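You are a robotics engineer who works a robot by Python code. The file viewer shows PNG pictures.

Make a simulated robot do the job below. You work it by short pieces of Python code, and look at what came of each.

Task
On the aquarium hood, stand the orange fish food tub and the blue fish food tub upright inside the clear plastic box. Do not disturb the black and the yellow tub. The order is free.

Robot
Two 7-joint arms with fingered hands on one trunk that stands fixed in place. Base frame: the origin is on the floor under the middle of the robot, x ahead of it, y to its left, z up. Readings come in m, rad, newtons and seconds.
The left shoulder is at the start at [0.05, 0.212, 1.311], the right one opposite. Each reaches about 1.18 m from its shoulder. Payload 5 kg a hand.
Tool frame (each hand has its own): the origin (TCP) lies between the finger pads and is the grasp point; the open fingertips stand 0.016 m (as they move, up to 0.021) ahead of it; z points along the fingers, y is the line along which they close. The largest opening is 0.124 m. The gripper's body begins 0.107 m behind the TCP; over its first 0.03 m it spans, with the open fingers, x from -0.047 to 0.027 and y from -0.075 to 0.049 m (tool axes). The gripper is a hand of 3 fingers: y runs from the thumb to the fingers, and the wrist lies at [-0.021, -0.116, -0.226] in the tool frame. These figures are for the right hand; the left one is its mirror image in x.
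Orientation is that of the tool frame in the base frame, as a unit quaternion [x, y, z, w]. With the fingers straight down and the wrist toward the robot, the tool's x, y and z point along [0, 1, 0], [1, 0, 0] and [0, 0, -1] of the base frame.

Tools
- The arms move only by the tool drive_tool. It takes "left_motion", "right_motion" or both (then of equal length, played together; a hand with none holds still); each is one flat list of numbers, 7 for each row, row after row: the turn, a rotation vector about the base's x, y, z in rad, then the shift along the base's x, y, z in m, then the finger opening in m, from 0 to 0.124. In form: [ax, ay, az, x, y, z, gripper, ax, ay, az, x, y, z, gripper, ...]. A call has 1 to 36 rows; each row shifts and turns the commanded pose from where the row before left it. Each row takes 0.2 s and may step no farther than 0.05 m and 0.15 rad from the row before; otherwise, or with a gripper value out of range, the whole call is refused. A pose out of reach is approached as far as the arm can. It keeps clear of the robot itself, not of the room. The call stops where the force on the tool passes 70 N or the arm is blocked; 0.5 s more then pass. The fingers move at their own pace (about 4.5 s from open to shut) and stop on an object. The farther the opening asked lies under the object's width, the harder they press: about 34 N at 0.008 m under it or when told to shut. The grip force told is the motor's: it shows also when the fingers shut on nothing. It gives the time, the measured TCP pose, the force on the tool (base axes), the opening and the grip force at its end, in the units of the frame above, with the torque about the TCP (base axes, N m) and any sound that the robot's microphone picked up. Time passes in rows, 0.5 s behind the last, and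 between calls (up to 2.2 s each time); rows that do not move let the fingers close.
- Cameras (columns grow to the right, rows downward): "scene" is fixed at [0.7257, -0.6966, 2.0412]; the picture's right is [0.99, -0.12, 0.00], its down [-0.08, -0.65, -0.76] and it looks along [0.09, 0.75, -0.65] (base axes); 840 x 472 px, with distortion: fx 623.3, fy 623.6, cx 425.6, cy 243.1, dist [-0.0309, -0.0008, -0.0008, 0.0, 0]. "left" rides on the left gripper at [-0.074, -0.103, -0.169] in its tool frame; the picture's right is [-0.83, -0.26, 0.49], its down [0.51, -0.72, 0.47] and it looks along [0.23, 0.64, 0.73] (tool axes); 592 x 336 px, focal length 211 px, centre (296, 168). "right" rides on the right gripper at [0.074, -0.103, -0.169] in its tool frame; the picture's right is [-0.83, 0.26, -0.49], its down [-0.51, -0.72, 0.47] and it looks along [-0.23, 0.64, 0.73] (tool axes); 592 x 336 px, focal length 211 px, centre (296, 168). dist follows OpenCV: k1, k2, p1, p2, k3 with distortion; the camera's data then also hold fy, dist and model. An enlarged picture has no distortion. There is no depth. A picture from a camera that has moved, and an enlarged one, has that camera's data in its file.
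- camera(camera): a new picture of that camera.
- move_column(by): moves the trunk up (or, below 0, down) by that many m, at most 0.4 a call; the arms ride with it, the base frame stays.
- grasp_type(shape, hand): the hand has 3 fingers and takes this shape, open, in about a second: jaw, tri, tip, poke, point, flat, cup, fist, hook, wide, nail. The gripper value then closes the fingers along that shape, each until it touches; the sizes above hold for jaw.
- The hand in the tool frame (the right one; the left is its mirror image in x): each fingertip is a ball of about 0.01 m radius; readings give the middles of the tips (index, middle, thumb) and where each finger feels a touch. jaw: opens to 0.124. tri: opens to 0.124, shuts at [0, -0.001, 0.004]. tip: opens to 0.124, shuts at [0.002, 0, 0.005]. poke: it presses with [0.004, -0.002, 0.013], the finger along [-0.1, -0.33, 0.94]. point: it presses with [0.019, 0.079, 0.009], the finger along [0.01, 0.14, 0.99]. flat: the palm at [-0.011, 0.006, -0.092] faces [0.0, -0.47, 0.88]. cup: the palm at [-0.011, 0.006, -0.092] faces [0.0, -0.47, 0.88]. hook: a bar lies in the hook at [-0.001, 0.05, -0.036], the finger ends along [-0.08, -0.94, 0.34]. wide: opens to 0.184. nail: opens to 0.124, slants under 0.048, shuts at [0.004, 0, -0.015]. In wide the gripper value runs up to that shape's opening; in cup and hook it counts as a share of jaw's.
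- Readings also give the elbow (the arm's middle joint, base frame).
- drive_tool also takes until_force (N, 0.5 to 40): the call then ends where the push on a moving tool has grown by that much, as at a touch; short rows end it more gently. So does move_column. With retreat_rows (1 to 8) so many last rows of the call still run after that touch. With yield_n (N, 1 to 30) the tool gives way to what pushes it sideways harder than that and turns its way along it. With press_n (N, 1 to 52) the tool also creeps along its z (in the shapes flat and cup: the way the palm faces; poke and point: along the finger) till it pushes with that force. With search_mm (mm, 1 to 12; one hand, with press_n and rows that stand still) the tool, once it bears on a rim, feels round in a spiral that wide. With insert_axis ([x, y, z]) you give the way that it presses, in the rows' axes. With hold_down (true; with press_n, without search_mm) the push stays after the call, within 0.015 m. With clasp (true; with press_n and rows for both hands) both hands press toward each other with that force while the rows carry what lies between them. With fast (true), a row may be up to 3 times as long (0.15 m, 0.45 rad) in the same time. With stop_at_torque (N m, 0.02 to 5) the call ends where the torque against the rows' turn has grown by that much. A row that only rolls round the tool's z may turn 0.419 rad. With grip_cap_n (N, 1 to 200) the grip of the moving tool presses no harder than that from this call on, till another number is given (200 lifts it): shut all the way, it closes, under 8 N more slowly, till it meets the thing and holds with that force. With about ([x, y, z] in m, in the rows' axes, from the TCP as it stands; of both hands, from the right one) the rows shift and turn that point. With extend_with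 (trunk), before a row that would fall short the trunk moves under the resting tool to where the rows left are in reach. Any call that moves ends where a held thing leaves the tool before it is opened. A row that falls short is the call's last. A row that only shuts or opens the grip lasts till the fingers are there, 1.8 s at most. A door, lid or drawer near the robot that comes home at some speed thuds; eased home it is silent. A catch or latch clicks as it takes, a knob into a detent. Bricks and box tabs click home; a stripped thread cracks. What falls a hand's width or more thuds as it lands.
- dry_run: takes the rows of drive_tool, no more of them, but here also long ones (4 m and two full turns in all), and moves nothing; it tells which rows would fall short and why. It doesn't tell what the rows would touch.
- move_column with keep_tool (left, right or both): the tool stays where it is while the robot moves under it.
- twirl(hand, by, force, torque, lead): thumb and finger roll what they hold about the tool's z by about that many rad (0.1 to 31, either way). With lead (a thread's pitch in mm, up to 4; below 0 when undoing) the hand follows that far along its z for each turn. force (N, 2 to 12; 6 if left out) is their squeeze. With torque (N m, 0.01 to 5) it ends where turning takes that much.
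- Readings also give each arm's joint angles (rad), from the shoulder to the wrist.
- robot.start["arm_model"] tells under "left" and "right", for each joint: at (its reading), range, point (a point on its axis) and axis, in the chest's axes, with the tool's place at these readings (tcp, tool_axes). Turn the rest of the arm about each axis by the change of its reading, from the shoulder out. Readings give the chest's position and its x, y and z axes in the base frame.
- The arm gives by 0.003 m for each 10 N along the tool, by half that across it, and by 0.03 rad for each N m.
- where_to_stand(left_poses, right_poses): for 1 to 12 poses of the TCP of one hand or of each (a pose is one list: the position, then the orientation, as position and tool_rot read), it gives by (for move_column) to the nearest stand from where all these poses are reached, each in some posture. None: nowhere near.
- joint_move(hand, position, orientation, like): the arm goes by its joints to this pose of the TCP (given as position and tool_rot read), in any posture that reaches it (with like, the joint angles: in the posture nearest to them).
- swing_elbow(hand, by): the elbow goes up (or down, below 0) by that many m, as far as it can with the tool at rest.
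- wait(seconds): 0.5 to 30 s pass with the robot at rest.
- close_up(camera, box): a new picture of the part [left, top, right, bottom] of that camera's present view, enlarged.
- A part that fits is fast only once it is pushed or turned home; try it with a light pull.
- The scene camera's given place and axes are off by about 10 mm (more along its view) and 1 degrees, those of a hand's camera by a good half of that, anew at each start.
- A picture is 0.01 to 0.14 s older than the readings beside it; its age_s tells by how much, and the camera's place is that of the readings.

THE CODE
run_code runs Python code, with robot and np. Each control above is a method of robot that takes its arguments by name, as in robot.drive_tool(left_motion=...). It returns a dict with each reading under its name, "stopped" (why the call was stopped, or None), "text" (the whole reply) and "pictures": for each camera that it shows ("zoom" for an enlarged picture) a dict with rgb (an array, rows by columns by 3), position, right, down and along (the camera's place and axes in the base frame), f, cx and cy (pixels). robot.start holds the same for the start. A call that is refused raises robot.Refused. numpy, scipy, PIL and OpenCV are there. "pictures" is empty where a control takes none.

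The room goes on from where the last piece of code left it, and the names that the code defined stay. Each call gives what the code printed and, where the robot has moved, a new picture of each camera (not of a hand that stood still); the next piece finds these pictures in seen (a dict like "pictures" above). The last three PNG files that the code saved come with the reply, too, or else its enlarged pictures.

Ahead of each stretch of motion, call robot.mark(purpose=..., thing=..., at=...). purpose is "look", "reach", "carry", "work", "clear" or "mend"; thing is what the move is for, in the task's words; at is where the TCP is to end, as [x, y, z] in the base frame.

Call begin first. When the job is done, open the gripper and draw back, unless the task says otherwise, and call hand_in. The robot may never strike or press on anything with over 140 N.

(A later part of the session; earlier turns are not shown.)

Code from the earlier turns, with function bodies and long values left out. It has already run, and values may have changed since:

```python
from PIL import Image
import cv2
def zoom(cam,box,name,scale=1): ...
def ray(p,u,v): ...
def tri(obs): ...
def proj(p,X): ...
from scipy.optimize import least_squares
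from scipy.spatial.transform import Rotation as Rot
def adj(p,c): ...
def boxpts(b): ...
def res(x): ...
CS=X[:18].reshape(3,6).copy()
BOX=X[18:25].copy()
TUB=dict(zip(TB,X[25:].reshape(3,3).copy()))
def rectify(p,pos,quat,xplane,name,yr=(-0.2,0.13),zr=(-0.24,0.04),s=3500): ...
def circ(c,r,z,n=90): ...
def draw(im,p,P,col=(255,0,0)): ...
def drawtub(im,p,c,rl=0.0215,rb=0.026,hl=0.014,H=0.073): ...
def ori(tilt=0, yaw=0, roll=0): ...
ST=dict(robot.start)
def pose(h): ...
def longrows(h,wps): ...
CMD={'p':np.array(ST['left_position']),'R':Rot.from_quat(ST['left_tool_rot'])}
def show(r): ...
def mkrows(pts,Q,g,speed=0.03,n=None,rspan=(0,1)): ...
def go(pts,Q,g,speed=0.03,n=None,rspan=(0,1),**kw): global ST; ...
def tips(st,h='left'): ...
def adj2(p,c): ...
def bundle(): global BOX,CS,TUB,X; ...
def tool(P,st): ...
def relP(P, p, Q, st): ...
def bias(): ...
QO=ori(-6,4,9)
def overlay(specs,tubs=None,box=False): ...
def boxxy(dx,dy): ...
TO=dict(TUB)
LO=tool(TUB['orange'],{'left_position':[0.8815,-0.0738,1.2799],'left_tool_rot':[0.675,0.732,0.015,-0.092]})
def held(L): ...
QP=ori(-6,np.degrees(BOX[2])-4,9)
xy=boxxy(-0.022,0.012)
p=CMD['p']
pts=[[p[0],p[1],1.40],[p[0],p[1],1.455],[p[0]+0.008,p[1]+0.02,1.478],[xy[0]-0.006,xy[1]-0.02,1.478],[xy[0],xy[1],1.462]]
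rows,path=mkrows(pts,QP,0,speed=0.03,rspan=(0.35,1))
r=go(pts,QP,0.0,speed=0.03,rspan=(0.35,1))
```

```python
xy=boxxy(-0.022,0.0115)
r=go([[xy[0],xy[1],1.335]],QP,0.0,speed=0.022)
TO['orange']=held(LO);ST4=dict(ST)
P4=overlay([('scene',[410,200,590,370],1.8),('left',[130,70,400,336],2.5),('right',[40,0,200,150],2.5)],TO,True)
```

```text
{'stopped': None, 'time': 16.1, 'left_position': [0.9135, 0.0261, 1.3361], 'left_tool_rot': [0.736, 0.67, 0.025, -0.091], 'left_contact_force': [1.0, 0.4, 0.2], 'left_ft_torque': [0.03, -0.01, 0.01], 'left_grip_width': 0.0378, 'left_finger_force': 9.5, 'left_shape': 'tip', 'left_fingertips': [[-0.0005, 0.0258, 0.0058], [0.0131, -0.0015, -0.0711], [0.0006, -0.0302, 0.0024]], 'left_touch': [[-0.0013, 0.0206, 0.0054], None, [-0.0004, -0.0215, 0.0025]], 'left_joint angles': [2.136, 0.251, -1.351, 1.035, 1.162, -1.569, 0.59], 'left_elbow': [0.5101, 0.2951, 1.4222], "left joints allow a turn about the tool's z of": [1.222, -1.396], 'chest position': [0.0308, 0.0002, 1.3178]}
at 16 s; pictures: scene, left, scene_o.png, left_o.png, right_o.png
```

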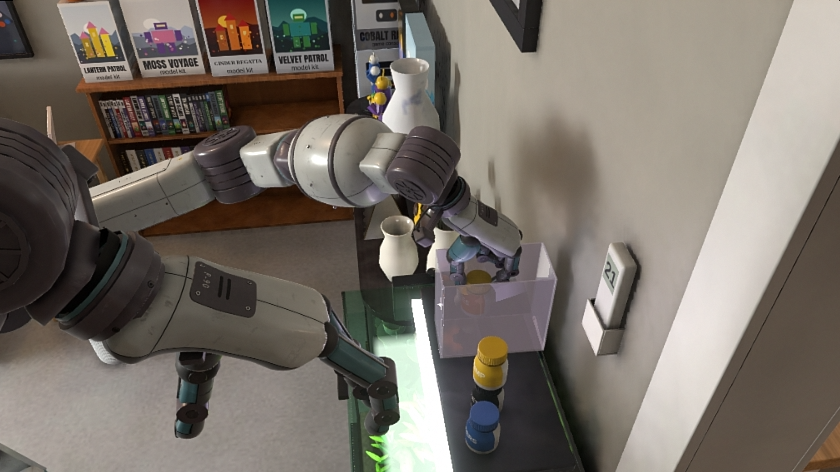

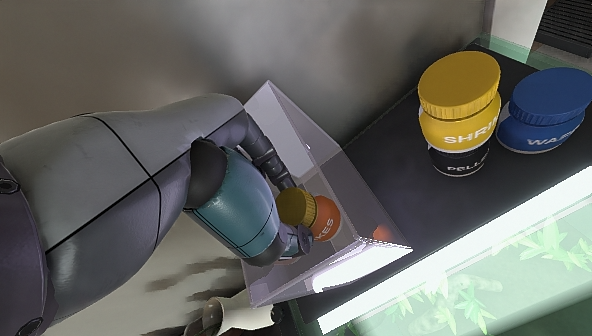

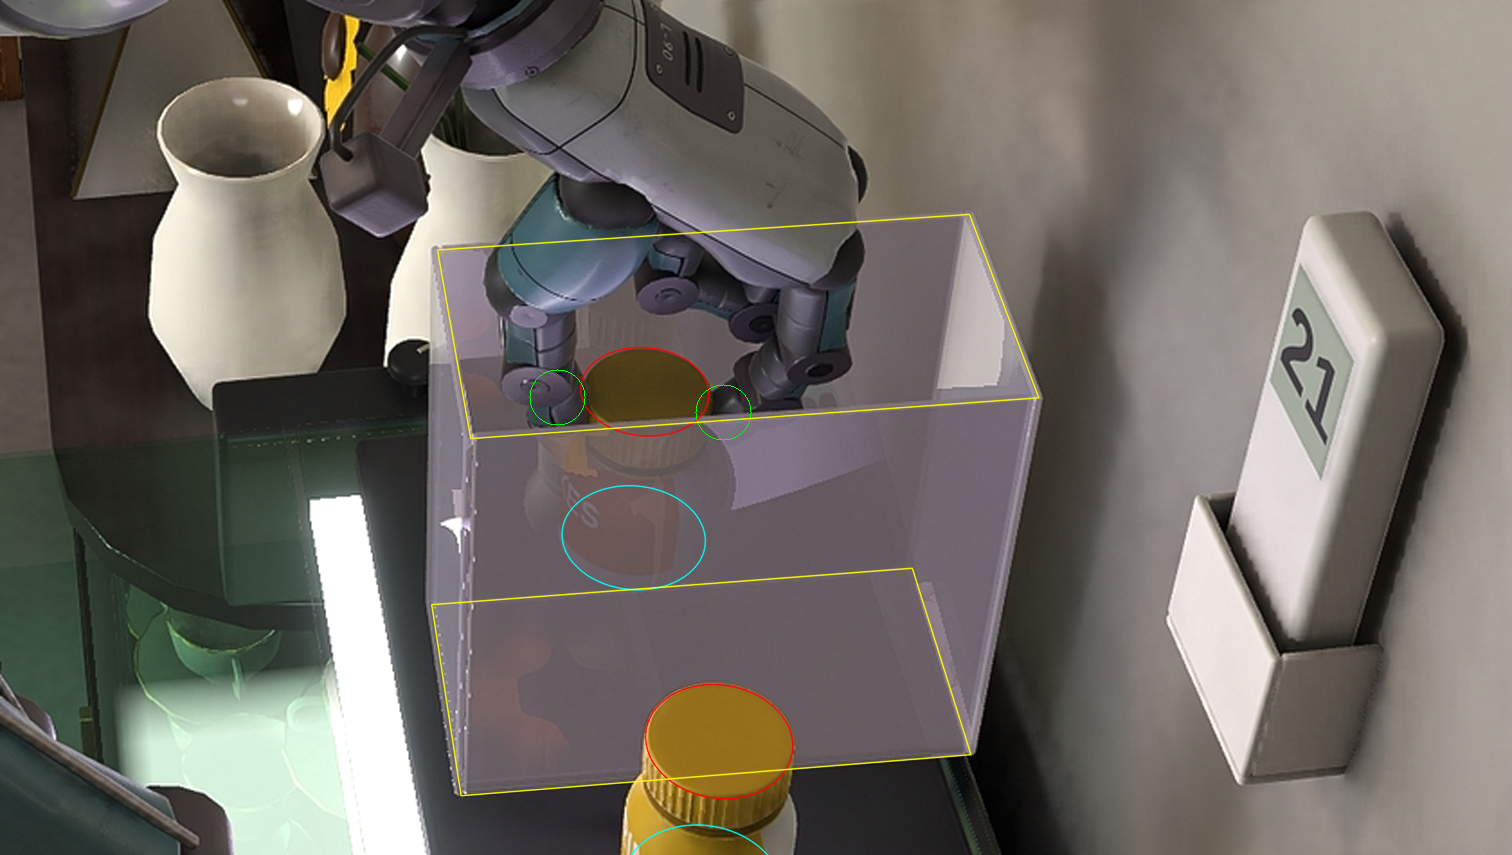

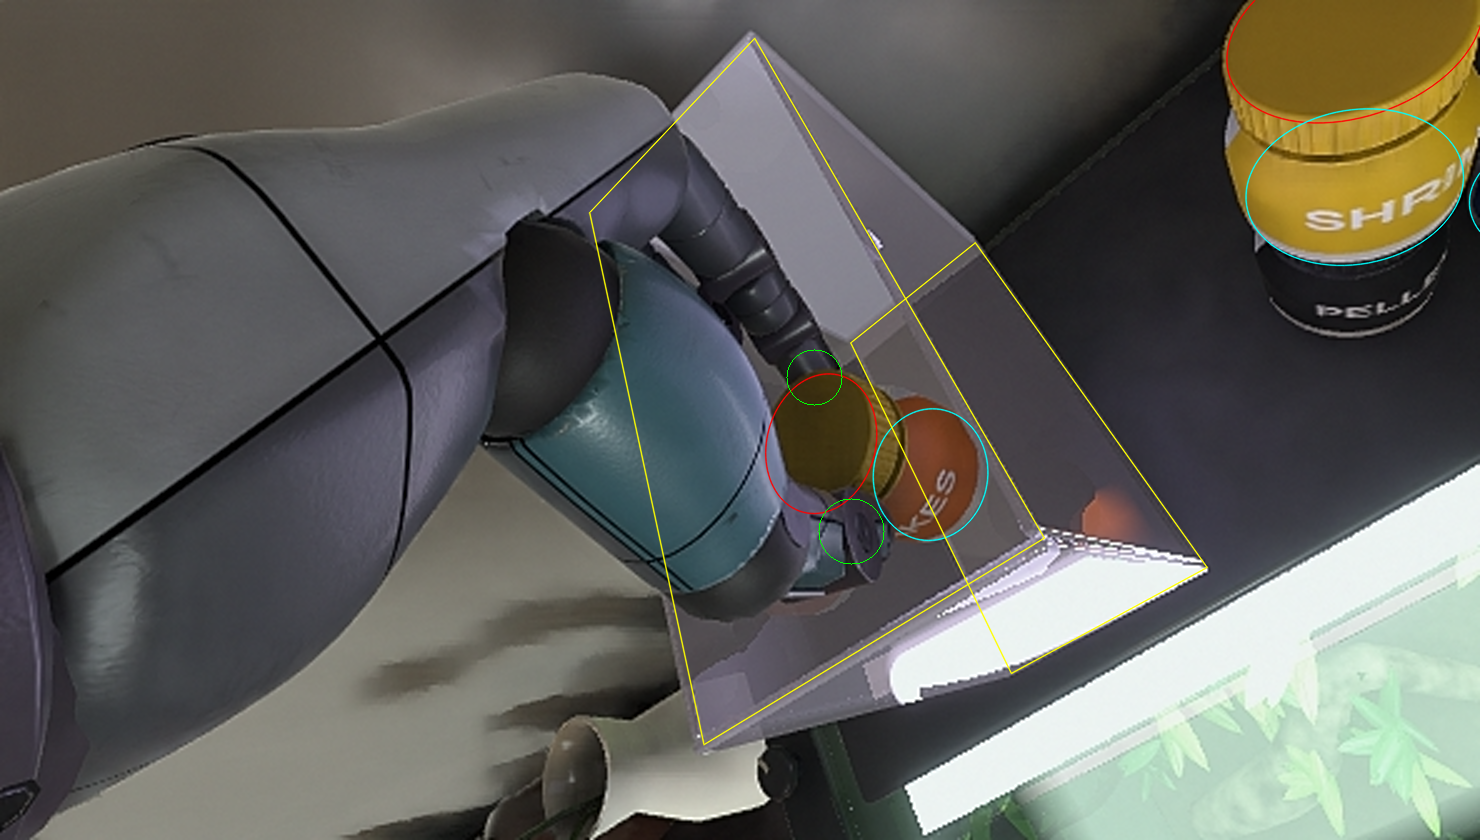

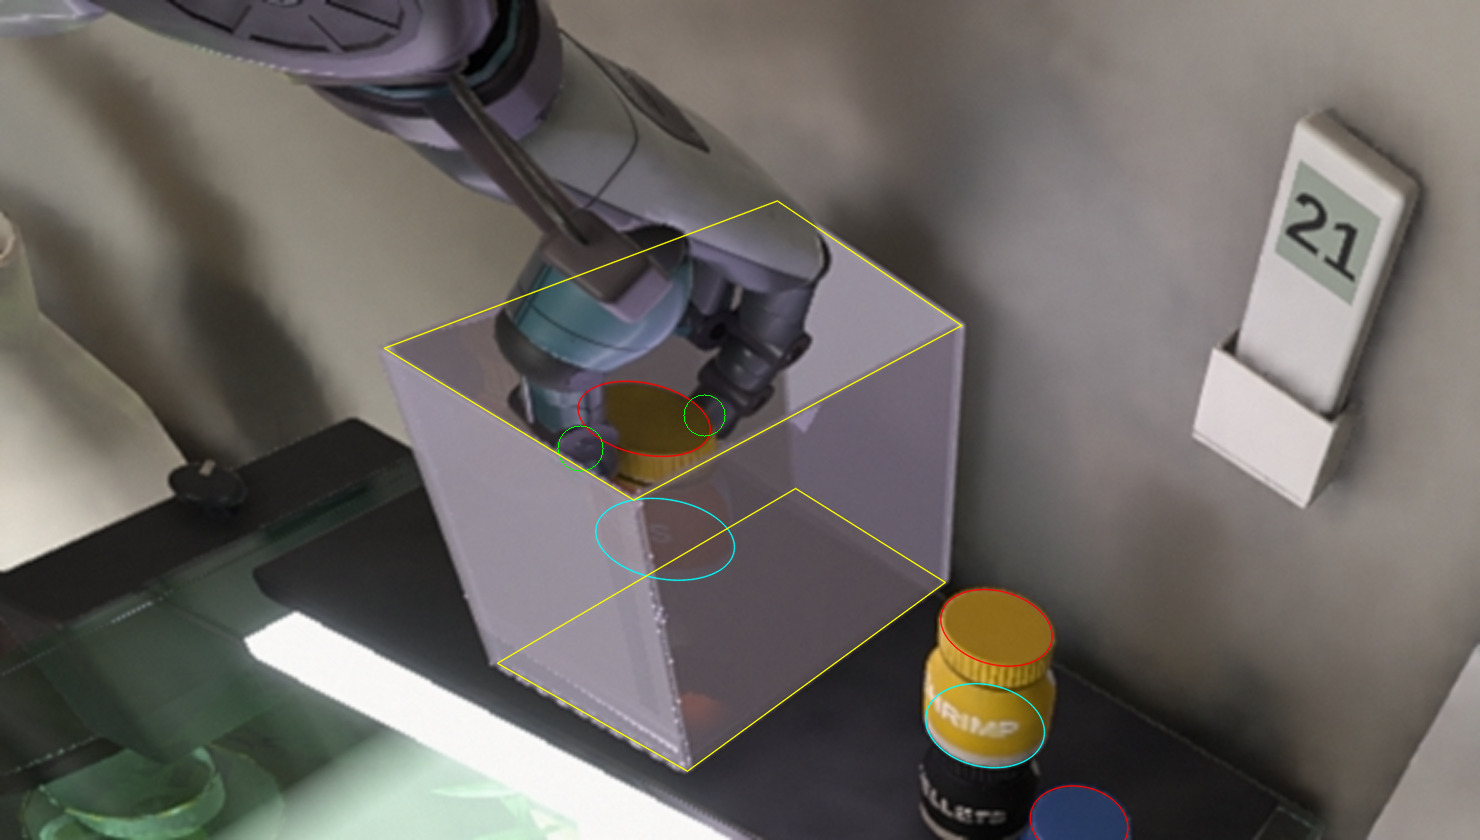

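```python
def inbox(P):
    y=BOX[2];d=np.array(P)-[BOX[0],BOX[1],0];return Rot.from_euler('z',-y).apply(d)
a,l,b=adj2(P4[0],CS[0]),adj2(P4[1],CS[2]),adj2(P4[2],CS[1])
# fit a sphere to the silhouette of the thumb knuckle
sil=[(a,485,280),(a,490,258),(a,492,305),(b,496,330),(b,505,360),(b,530,382),(l,668,597),(l,730,620),(l,780,603)]
def f(x):
    o=[]
    for p,u,v in sil:
        q,d=ray(p,u,v);o.append(np.linalg.norm(np.cross(x[:3]-q,d))-x[3])
    return np.r_[o,(x[3]-0.015)*0.3]
s=least_squares(f,[0.87,0.01,1.4,0.015]);print(inbox(s.x[:3]),s.x[3],tool(s.x[:3],ST),s.fun)
for n,o in {'thumb MCP face':[(a,528,316),(b,588,378),(l,797,520)],'thumb IP':[(a,529,386),(b,594,446),(l,866,542)],'idx PIP face':[(a,820,367),(b,794,350)],'mid PIP':[(a,756,323),(b,712,332)]}.items():
    x,e=tri(o);print(n,inbox(x),tool(x,ST),e)
print(inbox(ST['left_position']),inbox(held(LO)))
```

```text
[-0.0617  0.0035  1.4002] 0.016360346685725904 [-0.002  -0.0464 -0.0608] [-0.0001 -0.0001 -0.0003 -0.0007  0.0001  0.0002  0.0006  0.0002  0.0002
  0.0004]
thumb MCP face [-0.0666 -0.0104  1.3983] [-0.0163 -0.0503 -0.0608] [0.0003, 0.0009, 0.0012]
thumb IP [-0.0637 -0.002   1.36  ] [-0.0139 -0.044  -0.0221] [0.0001, 0.0019, 0.0019]
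idx PIP face [ 0.0277 -0.0118  1.3691] [-0.0161  0.0464 -0.041 ] [0.0002, 0.0002]
mid PIP [0.0115 0.0108 1.3686] [ 0.0051  0.0292 -0.0352] [0.0, 0.0]
[-0.0211  0.0131  1.3361] [-0.0228  0.0137  1.3389]
at 16 s; pictures: none, as the robot has not moved
```

```python
def lower(dxy,zslow,zend,force=2.5):
    p=np.array(ST['left_position']);n=int(np.ceil((p[2]-zslow)/0.005));rows=[]
    k=min(n,4)
    for i in range(n): rows.append([0,0,0,dxy[0]/k*(i<k),dxy[1]/k*(i<k),(zslow-p[2])/n,0])
    m=int(np.ceil((zslow-zend)/0.001))
    for i in range(m): rows.append([0,0,0,0,0,(zend-zslow)/m,0])
    rows=np.array(rows,float)
    r=robot.drive_tool(left_motion=[float(a) for a in rows.ravel()],until_force=force);ST.update(r);show(r)
    if r['stopped']: CMD['p']=pose('left')[0]
    else: CMD['p']=CMD['p']+rows[:,3:6].sum(0)
    return r
r=lower([-0.0028,-0.0006],1.288,1.279)
TO['orange']=held(LO);print(inbox(ST['left_position']),inbox(held(LO)))
P5=overlay([('scene',[410,200,590,370],1.8),('left',[130,70,400,336],2.5),('right',[40,0,200,150],2.5)],TO,True)
```

```text
{'stopped': "stopped in row 19 (left hand): the force on the tool changed by as much as was asked; the commanded pose now lies on the row's line, as far along as the tool got", 'time': 20.5, 'left_position': [0.9079, 0.0245, 1.2813], 'left_tool_rot': [0.736, 0.67, 0.024, -0.09], 'left_contact_force': [0.8, -0.6, 0.8], 'left_ft_torque': [0.01, -0.01, 0.0], 'left_grip_width': 0.0381, 'left_finger_force': 10.0, 'left_shape': 'tip', 'left_fingertips': [[-0.0005, 0.0258, 0.0058], [0.0131, -0.0015, -0.0711], [0.0006, -0.0302, 0.0024]], 'left_touch': [[-0.001, 0.0196, 0.0044], None, [0.0, -0.0224, 0.0023]], 'left_joint angles': [2.072, 0.291, -1.372, 1.127, 1.134, -1.534, 0.651], 'left_elbow': [0.5095, 0.3158, 1.3946], "left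 joints allow a turn about the tool's z of": [1.396, -1.396], 'chest position': [0.0302, -0.0009, 1.3188]}
[-0.0266  0.0113  1.2813] [-0.0283  0.012   1.2841]
at 20 s; pictures: scene, left, scene_o.png, left_o.png, right_o.png
```

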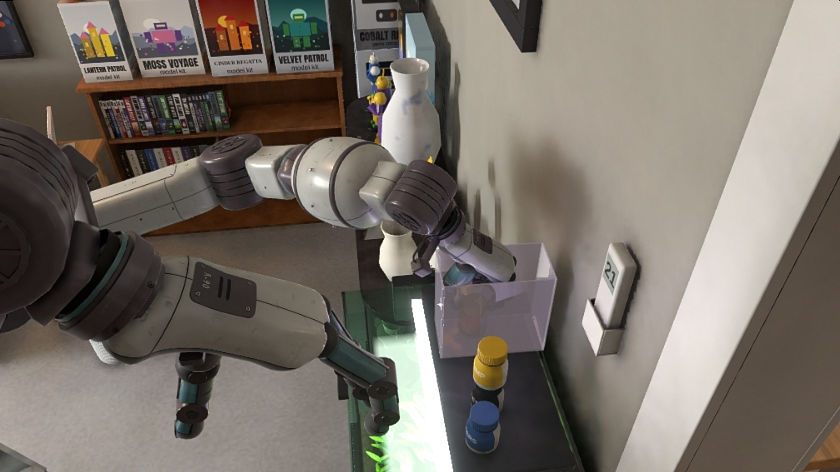

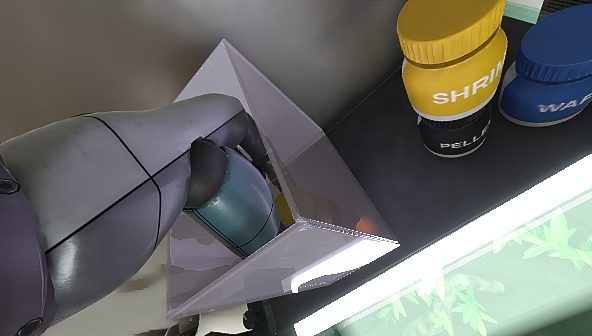

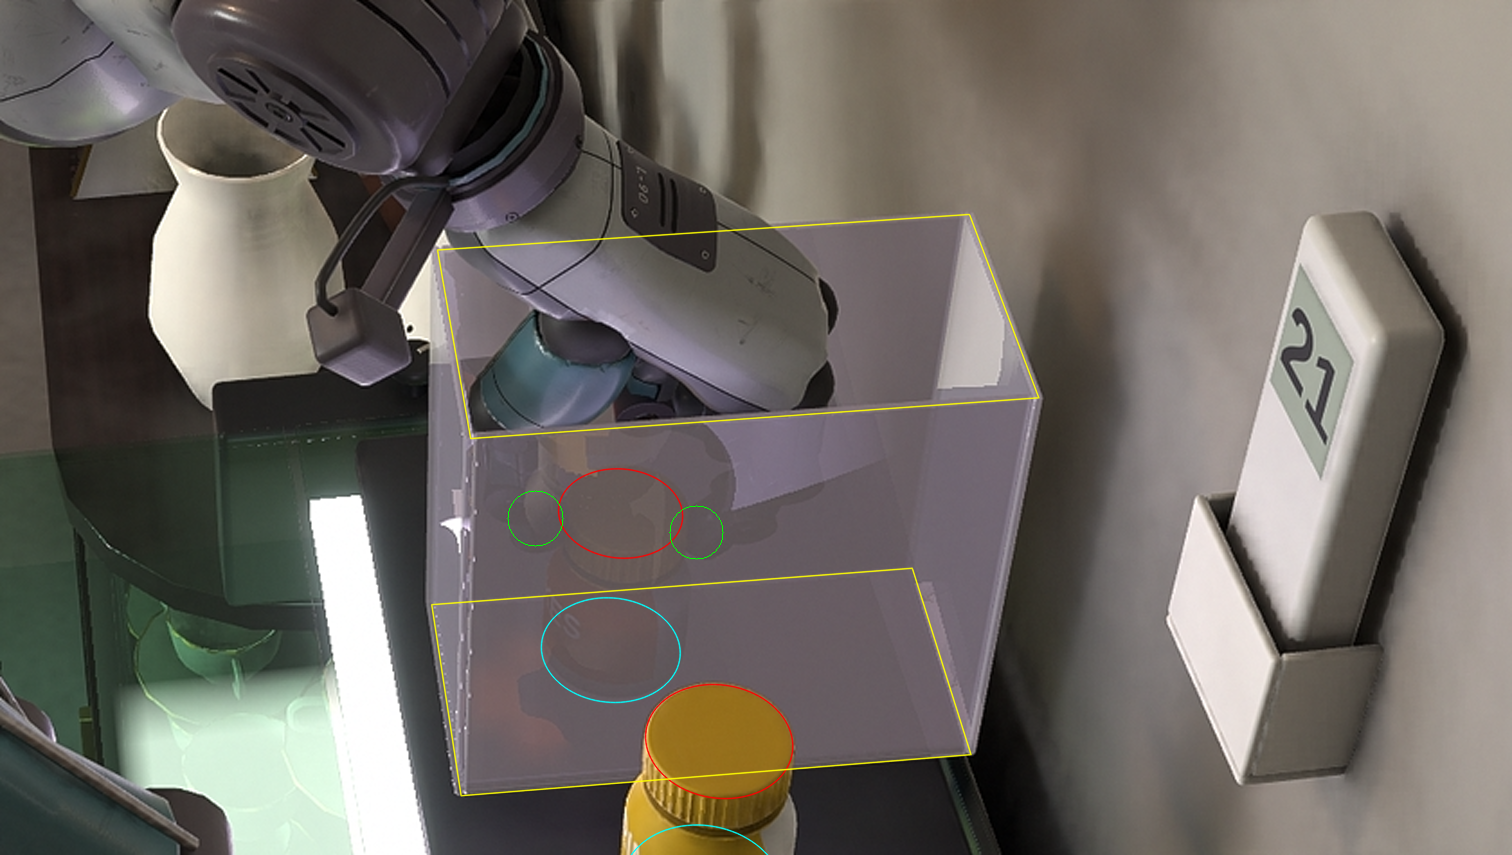

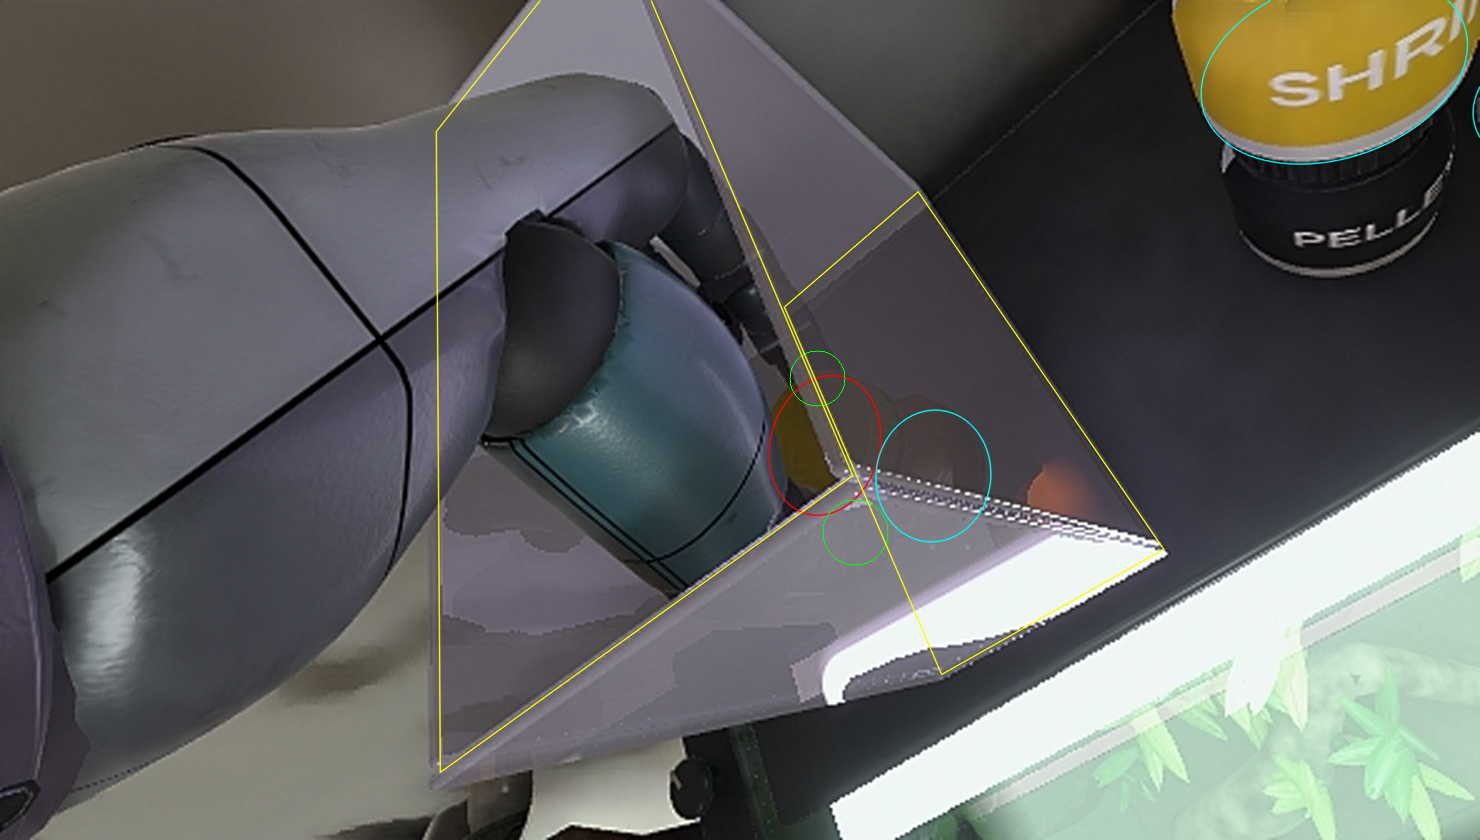

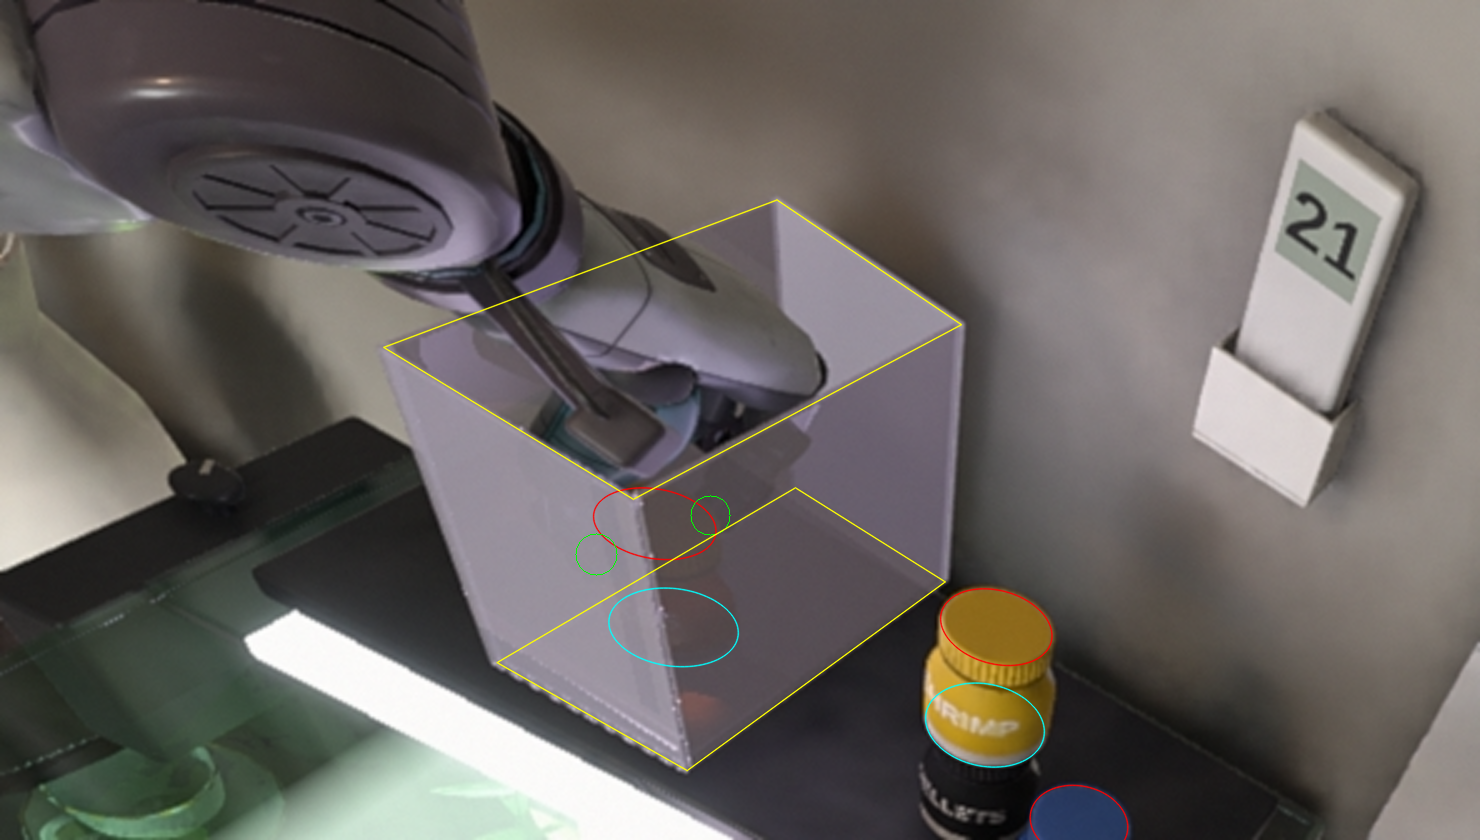

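```python
robot.mark(purpose='clear',thing='orange fish food tub',at=[0.914,0.023,1.425])
r=go([CMD['p']+[0.0018,0,0]],CMD['R'],0.052,n=4)
print(inbox(tips(ST)))
if ST['left_grip_width']>0.047:
    p=CMD['p']
    r=go([p+[0.0005,0,0.025],p+[0.005,0,0.07],[p[0]+0.005,p[1]-0.002,1.425]],CMD['R'],0.052,speed=0.022)
P6=overlay([('scene',[410,200,590,370],1.8),('left',[180,100,400,336],2.5),('right',[40,0,200,150],2.5)],TO,True)
```

```text
{'stopped': None, 'time': 22.2, 'left_position': [0.9109, 0.0262, 1.2811], 'left_tool_rot': [0.736, 0.67, 0.024, -0.091], 'left_contact_force': [0.0, -0.2, 0.0], 'left_ft_torque': [-0.02, -0.01, 0.01], 'left_grip_width': 0.0523, 'left_finger_force': 0.1, 'left_shape': 'tip', 'left_fingertips': [[-0.0003, 0.0353, 0.0049], [0.0121, -0.0045, -0.0567], [-0.0003, -0.0368, 0.0024]], 'left_joint angles': [2.07, 0.288, -1.372, 1.119, 1.134, -1.531, 0.646], 'left_elbow': [0.5109, 0.3145, 1.3904], "left joints allow a turn about the tool's z of": [1.222, -1.396], 'chest position': [0.0304, -0.0009, 1.3188]}
[[ 0.0109  0.0118  1.2726]
 [-0.0221  0.016   1.3392]
 [-0.0605  0.0151  1.2824]]
{'stopped': None, 'time': 24.7, 'left_position': [0.9163, 0.025, 1.4261], 'left_tool_rot': [0.736, 0.67, 0.024, -0.091], 'left_contact_force': [0.5, -0.2, -0.4], 'left_ft_torque': [-0.07, 0.02, -0.01], 'left_grip_width': 0.0523, 'left_finger_force': 0.2, 'left_shape': 'tip', 'left_fingertips': [[-0.0003, 0.0353, 0.0049], [0.0121, -0.0045, -0.0567], [-0.0003, -0.0368, 0.0024]], 'left_joint angles': [2.232, 0.161, -1.311, 0.833, 1.185, -1.62, 0.471], 'left_elbow': [0.4992, 0.2552, 1.4709], "left joints allow a turn about the tool's z of": [0.873, -1.047], 'chest position': [0.0307, 0.0003, 1.319]}
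at 25 s; pictures: scene, left, scene_o.png, left_o.png, right_o.png
```

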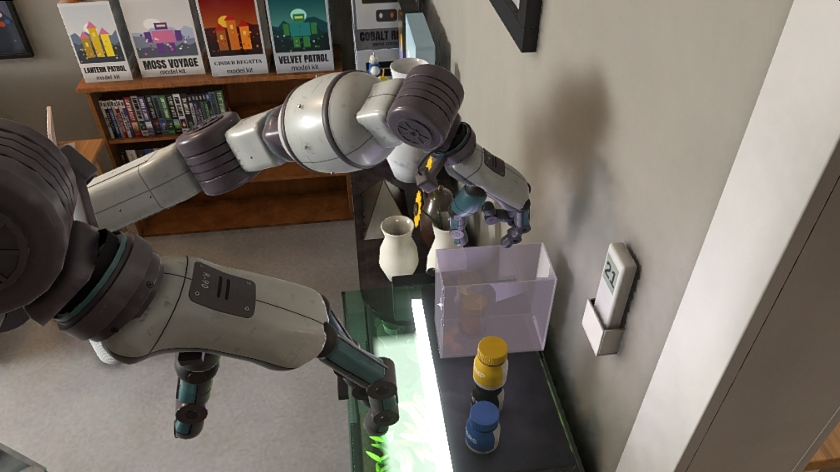

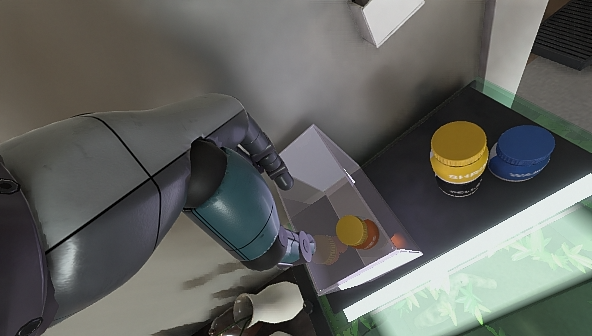

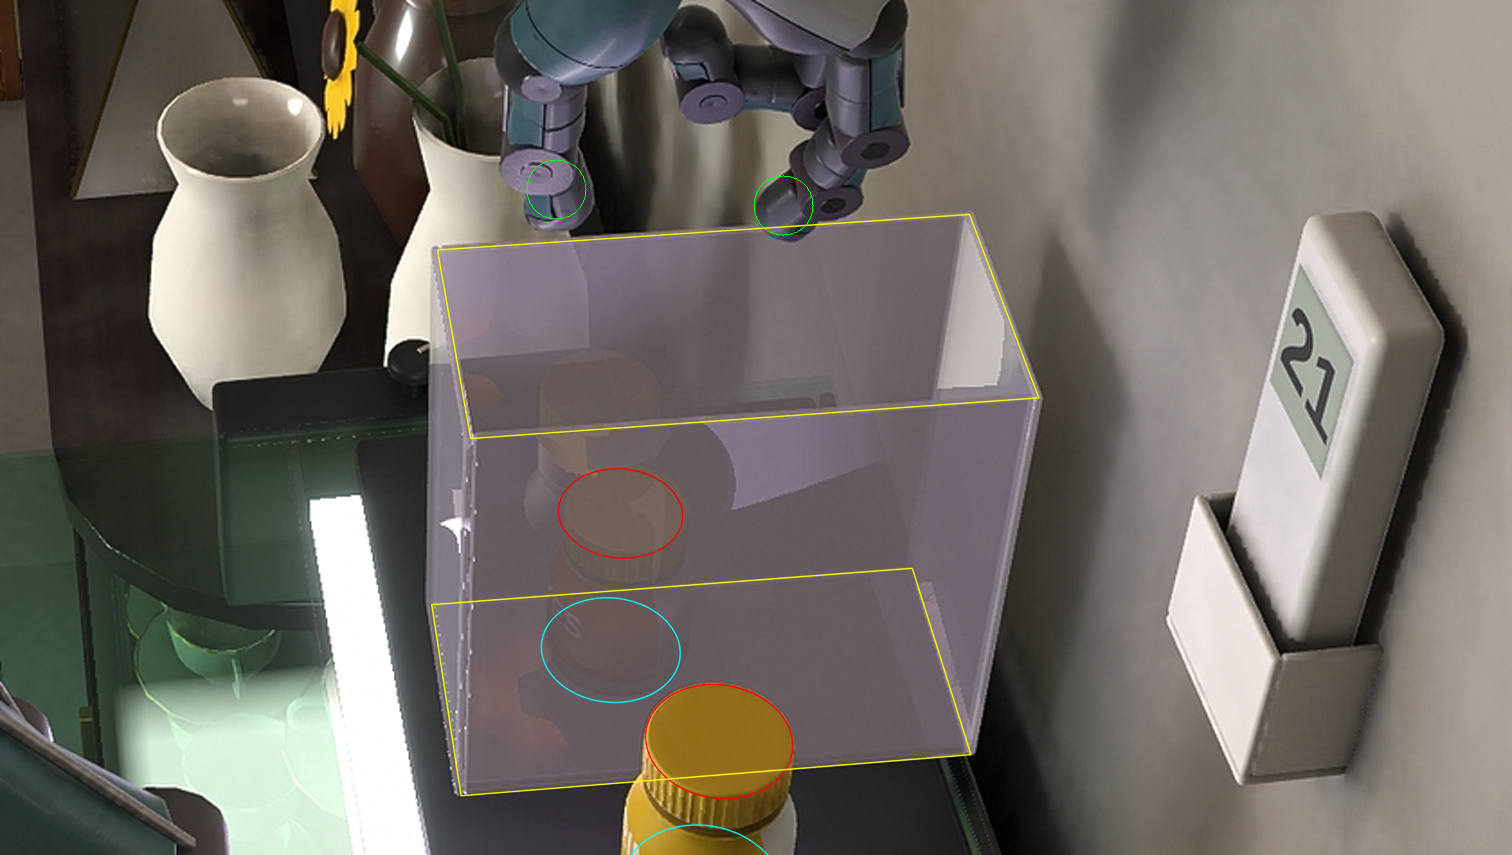

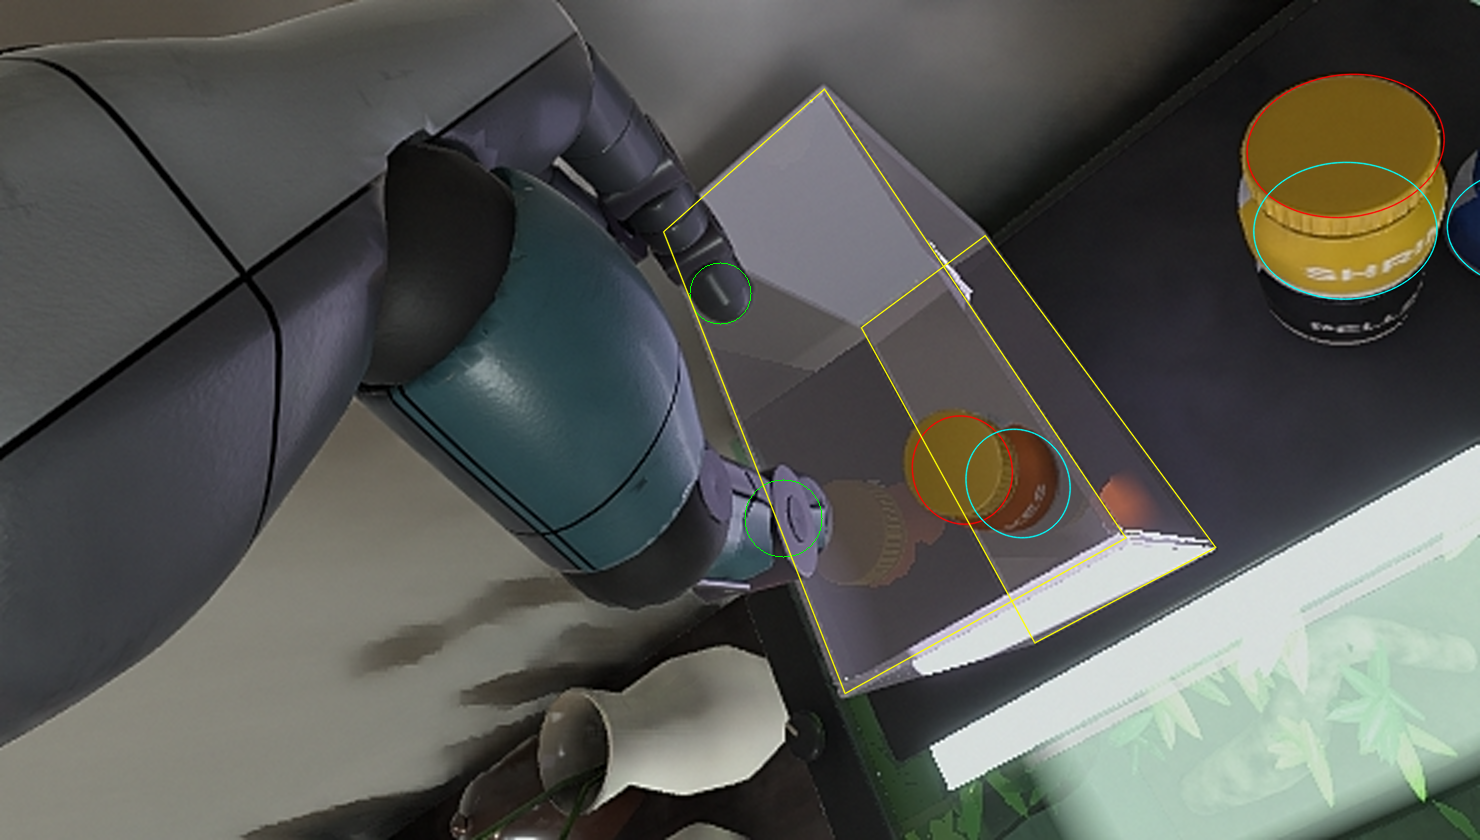

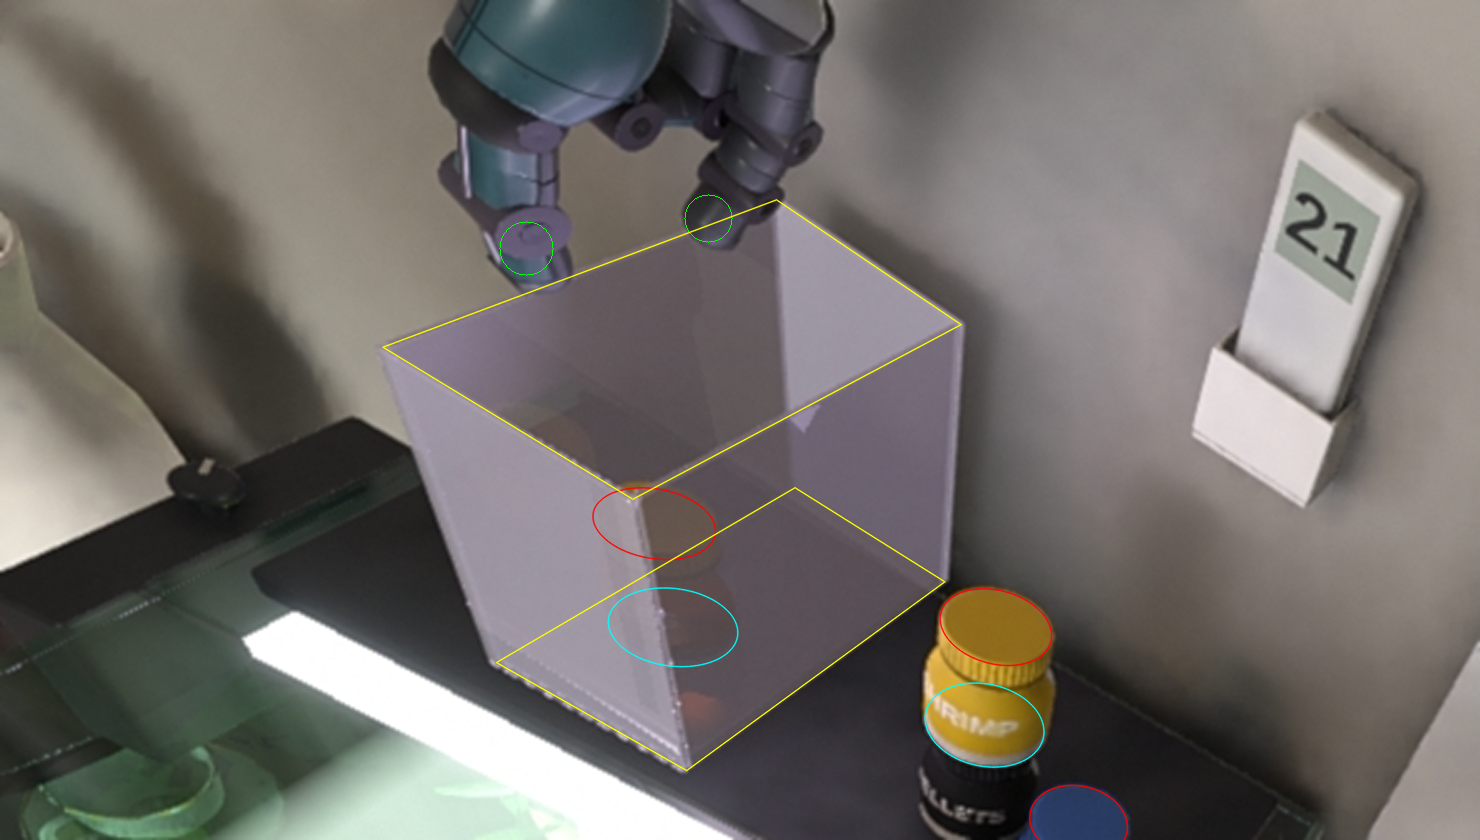

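```python
x,e=tri([(adj2(P6[0],CS[0]),627,508),(adj2(P6[1],CS[2]),956,464)]);print(x,inbox(x),e)
OR=x.copy();OR[2]=1.2855;TO['orange']=OR
def handmodel():
    S=[((0,-0.037,0.004),0.0105),((0,-0.043,-0.008),0.0105),((-0.002,-0.05,-0.062),0.0168),((-0.01,-0.038,-0.09),0.02),((0,0.035,0.005),0.0095),((0.013,-0.004,-0.057),0.01),((-0.009,0.038,-0.092),0.0125),((0.02,0.04,-0.092),0.0125)]
    rng=np.random.default_rng(0);d=rng.normal(size=(300,3));d/=np.linalg.norm(d,axis=1)[:,None]
    P=[np.array(c)+r*d for c,r in S];a=np.linspace(0,2*np.pi,24)
    for x0,x1,y,z,r in((-0.0125,0.0125,-0.049,-0.021,0.011),(-0.011,0.008,0.047,-0.009,0.009),(-0.017,0.005,0.05,-0.042,0.0105),(0.005,0.029,0.033,-0.035,0.0105),(0.005,0.026,0.005,-0.036,0.0095)):
        for x in np.linspace(x0,x1,5):P.append(np.c_[np.full(24,x),y+r*np.cos(a),z+r*np.sin(a)])
    for x in np.linspace(-0.024,0.037,6):
        for A,B in(((0.03,-0.08),(-0.065,-0.13)),((0.03,-0.08),(0.046,-0.11))):
            yz=np.linspace(A,B,20);P.append(np.c_[np.full(20,x),yz])
    return np.concatenate(P)
HM=handmodel()
def tubdist(P,c):
    r=np.hypot(P[:,0]-c[0],P[:,1]-c[1]);dz=P[:,2]-c[2]
    d1=np.where(dz>0,np.hypot(np.maximum(r-0.021,0),dz),r-0.021)
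    d2=np.where(dz>-0.025,np.hypot(np.maximum(r-0.025,0),dz+0.025),r-0.025)
    return np.minimum(d1,d2).min()
def clear(dx,dy,t,dl,rl):
    Q=ori(t,np.degrees(BOX[2])+dl,rl);p=np.r_[boxxy(dx,dy),1.281];P=Q.apply(HM)+p;B=inbox(P);B=B[B[:,2]<1.384]
    return np.array([0.0868-B[:,0].max(),0.0423-B[:,1].max(),0.0423+B[:,1].min(),0.0423+dy-0.025,tubdist(P,OR),np.linalg.norm(p[:2]-OR[:2])-0.05])
from scipy.optimize import minimize
for t in(3,5,7):
    for rl in(-3,-6,-9):
        s=minimize(lambda v:-clear(v[0]/1000,v[1]/1000,t,v[2],rl).min(),[27,-12,4],method='Nelder-Mead')
        print(t,rl,s.x,clear(s.x[0]/1000,s.x[1]/1000,t,s.x[2],rl))
c=TUB['blue']
for yw in(-15,-25,-35,-45):
  for rl in (-3,-6):
    Q=ori(5,yw,rl);p=c+[0,0,-0.0075]-Q.apply([0,-0.0005,0.005]);print(yw,rl,tubdist(Q.apply(HM)+p,TUB['yellow']))
```

```text
[0.9082 0.0252 1.2859] [-0.0263  0.012   1.2859] [0.0003, 0.0003]
3 -3 [ 27.9449 -14.1121   4.1878] [-0.0003  0.0115 -0.0003  0.0032 -0.0003  0.0102]
3 -6 [ 23.3972 -15.9247   5.243 ] [0.0043 0.0069 0.0017 0.0014 0.0014 0.007 ]
3 -9 [ 26.9161 -16.1932   4.0112] [0.0011 0.0023 0.0071 0.0011 0.0009 0.0102]
5 -3 [ 29.5034 -14.0231   3.7549] [-0.0001  0.0119 -0.0001  0.0033 -0.0001  0.0116]
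5 -6 [ 28.2374 -11.8252  11.6584] [0.0007 0.0004 0.0004 0.0055 0.0004 0.0095]
5 -9 [ 15.8869 -16.3679   6.8993] [0.0136 0.0014 0.0041 0.0009 0.0008 0.0008]
7 -3 [ 32.7717 -14.4953   4.9853] [-0.0019  0.0121 -0.0019  0.0028 -0.0019  0.0147]
7 -6 [ 30.5196 -12.8692   9.5512] [0.0001 0.0031 0.0003 0.0044 0.0001 0.012 ]
7 -9 [ 21.6516 -16.3216   8.589 ] [0.0094 0.001  0.0021 0.001  0.001  0.0057]
-15 -3 0.009232323419864116
-15 -6 0.005851844949034815
-25 -3 0.009153545619386437
-25 -6 0.006744945011833113
-35 -3 0.008820340038034932
-35 -6 0.006763611463884774
-45 -3 0.00988330784610015
-45 -6 0.007542851307169865
at 25 s; pictures: none, as the robot has not moved
```

```python
HM0=HM.copy()
HM=HM0.copy();w=np.clip((HM[:,2]+0.075)/0.08,0,1);HM[:,1]-=np.sign(HM[:,1])*0.0025*w*(np.abs(HM[:,1])>0.02)
from scipy.optimize import differential_evolution
for t in(0,2,4,6):
    for rl in(-5,-7):
        s=differential_evolution(lambda v:-clear(v[0]/1000,v[1]/1000,t,v[2],rl).min(),[(18,35),(-17,-8),(-5,20)],maxiter=25,popsize=10,seed=0,polish=False)
        print(t,rl,s.x,clear(s.x[0]/1000,s.x[1]/1000,t,s.x[2],rl))
c=TUB['blue']
for yw in(-20,-35,-45,-55,-65):
    Q=ori(4,yw,-6.5);p=c+[0,0,-0.0065]-Q.apply([0,-0.0005,0.005]);print(yw,tubdist(Q.apply(HM0)+p,TUB['yellow']))
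    O=ori(4,3,-6.5);xy=boxxy(0.027,-0.014)
    w=[([p[0]-0.004,p[1]-0.012,1.40],Q,.06),(p,Q,.06),([p[0]-0.004,p[1]-0.012,1.40],Q,.06),([0.88,-0.19,1.46],ori(4,yw*0.8,-6.5),.06),([xy[0],xy[1],1.475],O,.06),([xy[0],xy[1],1.28],O,.06)]
    print(robot.dry_run(left_motion=longrows('left',w))['text'].split('\n')[0])
```

```text
0 -5 [ 24.1756 -12.1325   9.7255] [0.0018 0.0017 0.0017 0.0052 0.0017 0.0059]
0 -7 [ 23.9426 -14.9822   7.2623] [0.0024 0.0023 0.0036 0.0023 0.0023 0.007 ]
2 -5 [ 25.9449 -11.4067  10.2046] [0.0015 0.0015 0.0014 0.0059 0.0014 0.0072]
2 -7 [ 25.3775 -14.9865   7.5714] [0.0024 0.0027 0.0028 0.0023 0.0023 0.0083]
4 -5 [ 28.3018 -14.6555   5.0752] [0.0012 0.0079 0.0014 0.0026 0.0011 0.0108]
4 -7 [ 28.0956 -14.2652   9.9033] [0.0012 0.0012 0.0012 0.003  0.0012 0.0104]
6 -5 [30.7031 -9.747  12.6292] [-0.0001  0.0003 -0.0002  0.0076 -0.0002  0.011 ]
6 -7 [ 29.9459 -13.4104  10.3007] [0.001  0.001  0.001  0.0039 0.001  0.0117]
-20 0.006443880549947628
every row is in reach
-35 0.006690877372658277
every row is in reach
-45 0.007906864226118951
every row is in reach
-55 0.00886247228512709
every row is in reach
-65 0.0008632183766970763
every row is in reach
at 25 s; pictures: scene
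```

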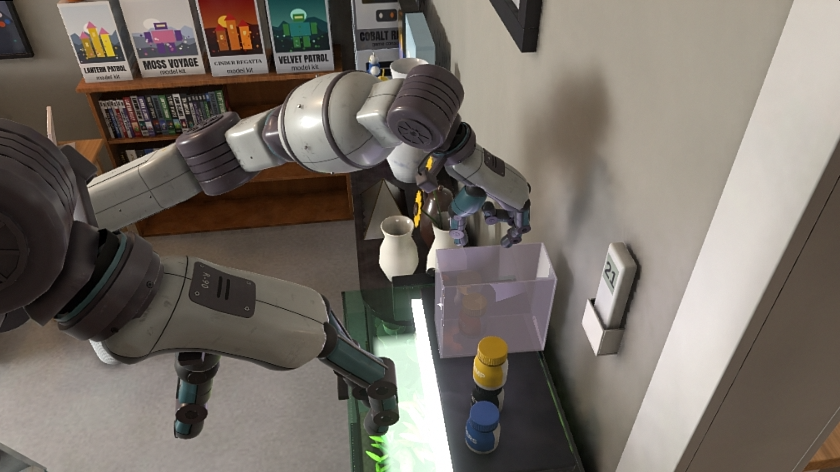

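```python
QB=ori(1.5,-45,-7);c=TUB['blue']
pg=c+[0,0,-0.0065]-QB.apply([-0.0003,-0.0008,0.0045]);print(pg)
pts=[[0.90,-0.07,1.428],[0.884,-0.17,1.415],[pg[0]-0.002,pg[1]-0.007,1.375],[pg[0]-0.001,pg[1]-0.003,1.31]]
rows,path=mkrows(pts,QB,0.06,speed=0.03,rspan=(0.02,0.65))
R=CMD['R'];o=[]
for row,p in zip(rows,path[1:]):
    R=Rot.from_rotvec(row[:3])*R;o.append(tubdist(R.apply(HM0)+p,TUB['yellow']))
print(len(rows),np.array(o),tubdist(QB.apply(HM0)+pg,TUB['yellow']),np.linalg.norm(rows[:,:3],axis=1).max())
d=robot.dry_run(left_motion=[float(a) for a in rows.ravel()])['text'];print(d)
if d.startswith('every') and min(o)>0.008:
    robot.mark(purpose='reach',thing='blue fish food tub',at=[float(a) for a in pg])
    r=go(pts,QB,0.06,speed=0.03,rspan=(0.02,0.65))
    P7=overlay([('scene',[410,300,570,465],1.8),('left',[160,90,400,310],2.5),('right',[110,70,230,180],2.5)],TO)
```

```text
[ 0.8815 -0.1924  1.2795]
18 [0.1413 0.1341 0.1223 0.1074 0.0909 0.075  0.0628 0.057  0.0549 0.0541
 0.0484 0.0391 0.0326 0.0287 0.0227 0.0182 0.0169 0.0164] 0.008593058418434905 0.09845281576328405
every row is in reach
left fingertips at the last pose, as now bent (base frame): [[0.907, -0.22, 1.306], [0.893, -0.177, 1.365], [0.856, -0.169, 1.306]]
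{'stopped': None, 'time': 28.7, 'left_position': [0.8829, -0.1935, 1.31], 'left_tool_rot': [0.922, 0.383, -0.051, 0.035], 'left_contact_force': [0.5, 0.4, -0.4], 'left_ft_torque': [-0.02, 0.0, -0.04], 'left_grip_width': 0.0581, 'left_finger_force': 0.0, 'left_shape': 'tip', 'left_fingertips': [[0.0, 0.0392, 0.0051], [0.0121, -0.0045, -0.0567], [0.0007, -0.0405, 0.0028]], 'left_joint angles': [1.983, 0.045, -1.105, 0.902, 1.398, -1.302, 0.084], 'left_elbow': [0.5264, 0.2008, 1.361], "left joints allow a turn about the tool's z of": [0.524, -1.571], 'chest position': [0.0309, -0.0007, 1.3191]}
at 29 s; pictures: scene, left, scene_o.png, left_o.png, right_o.png
```

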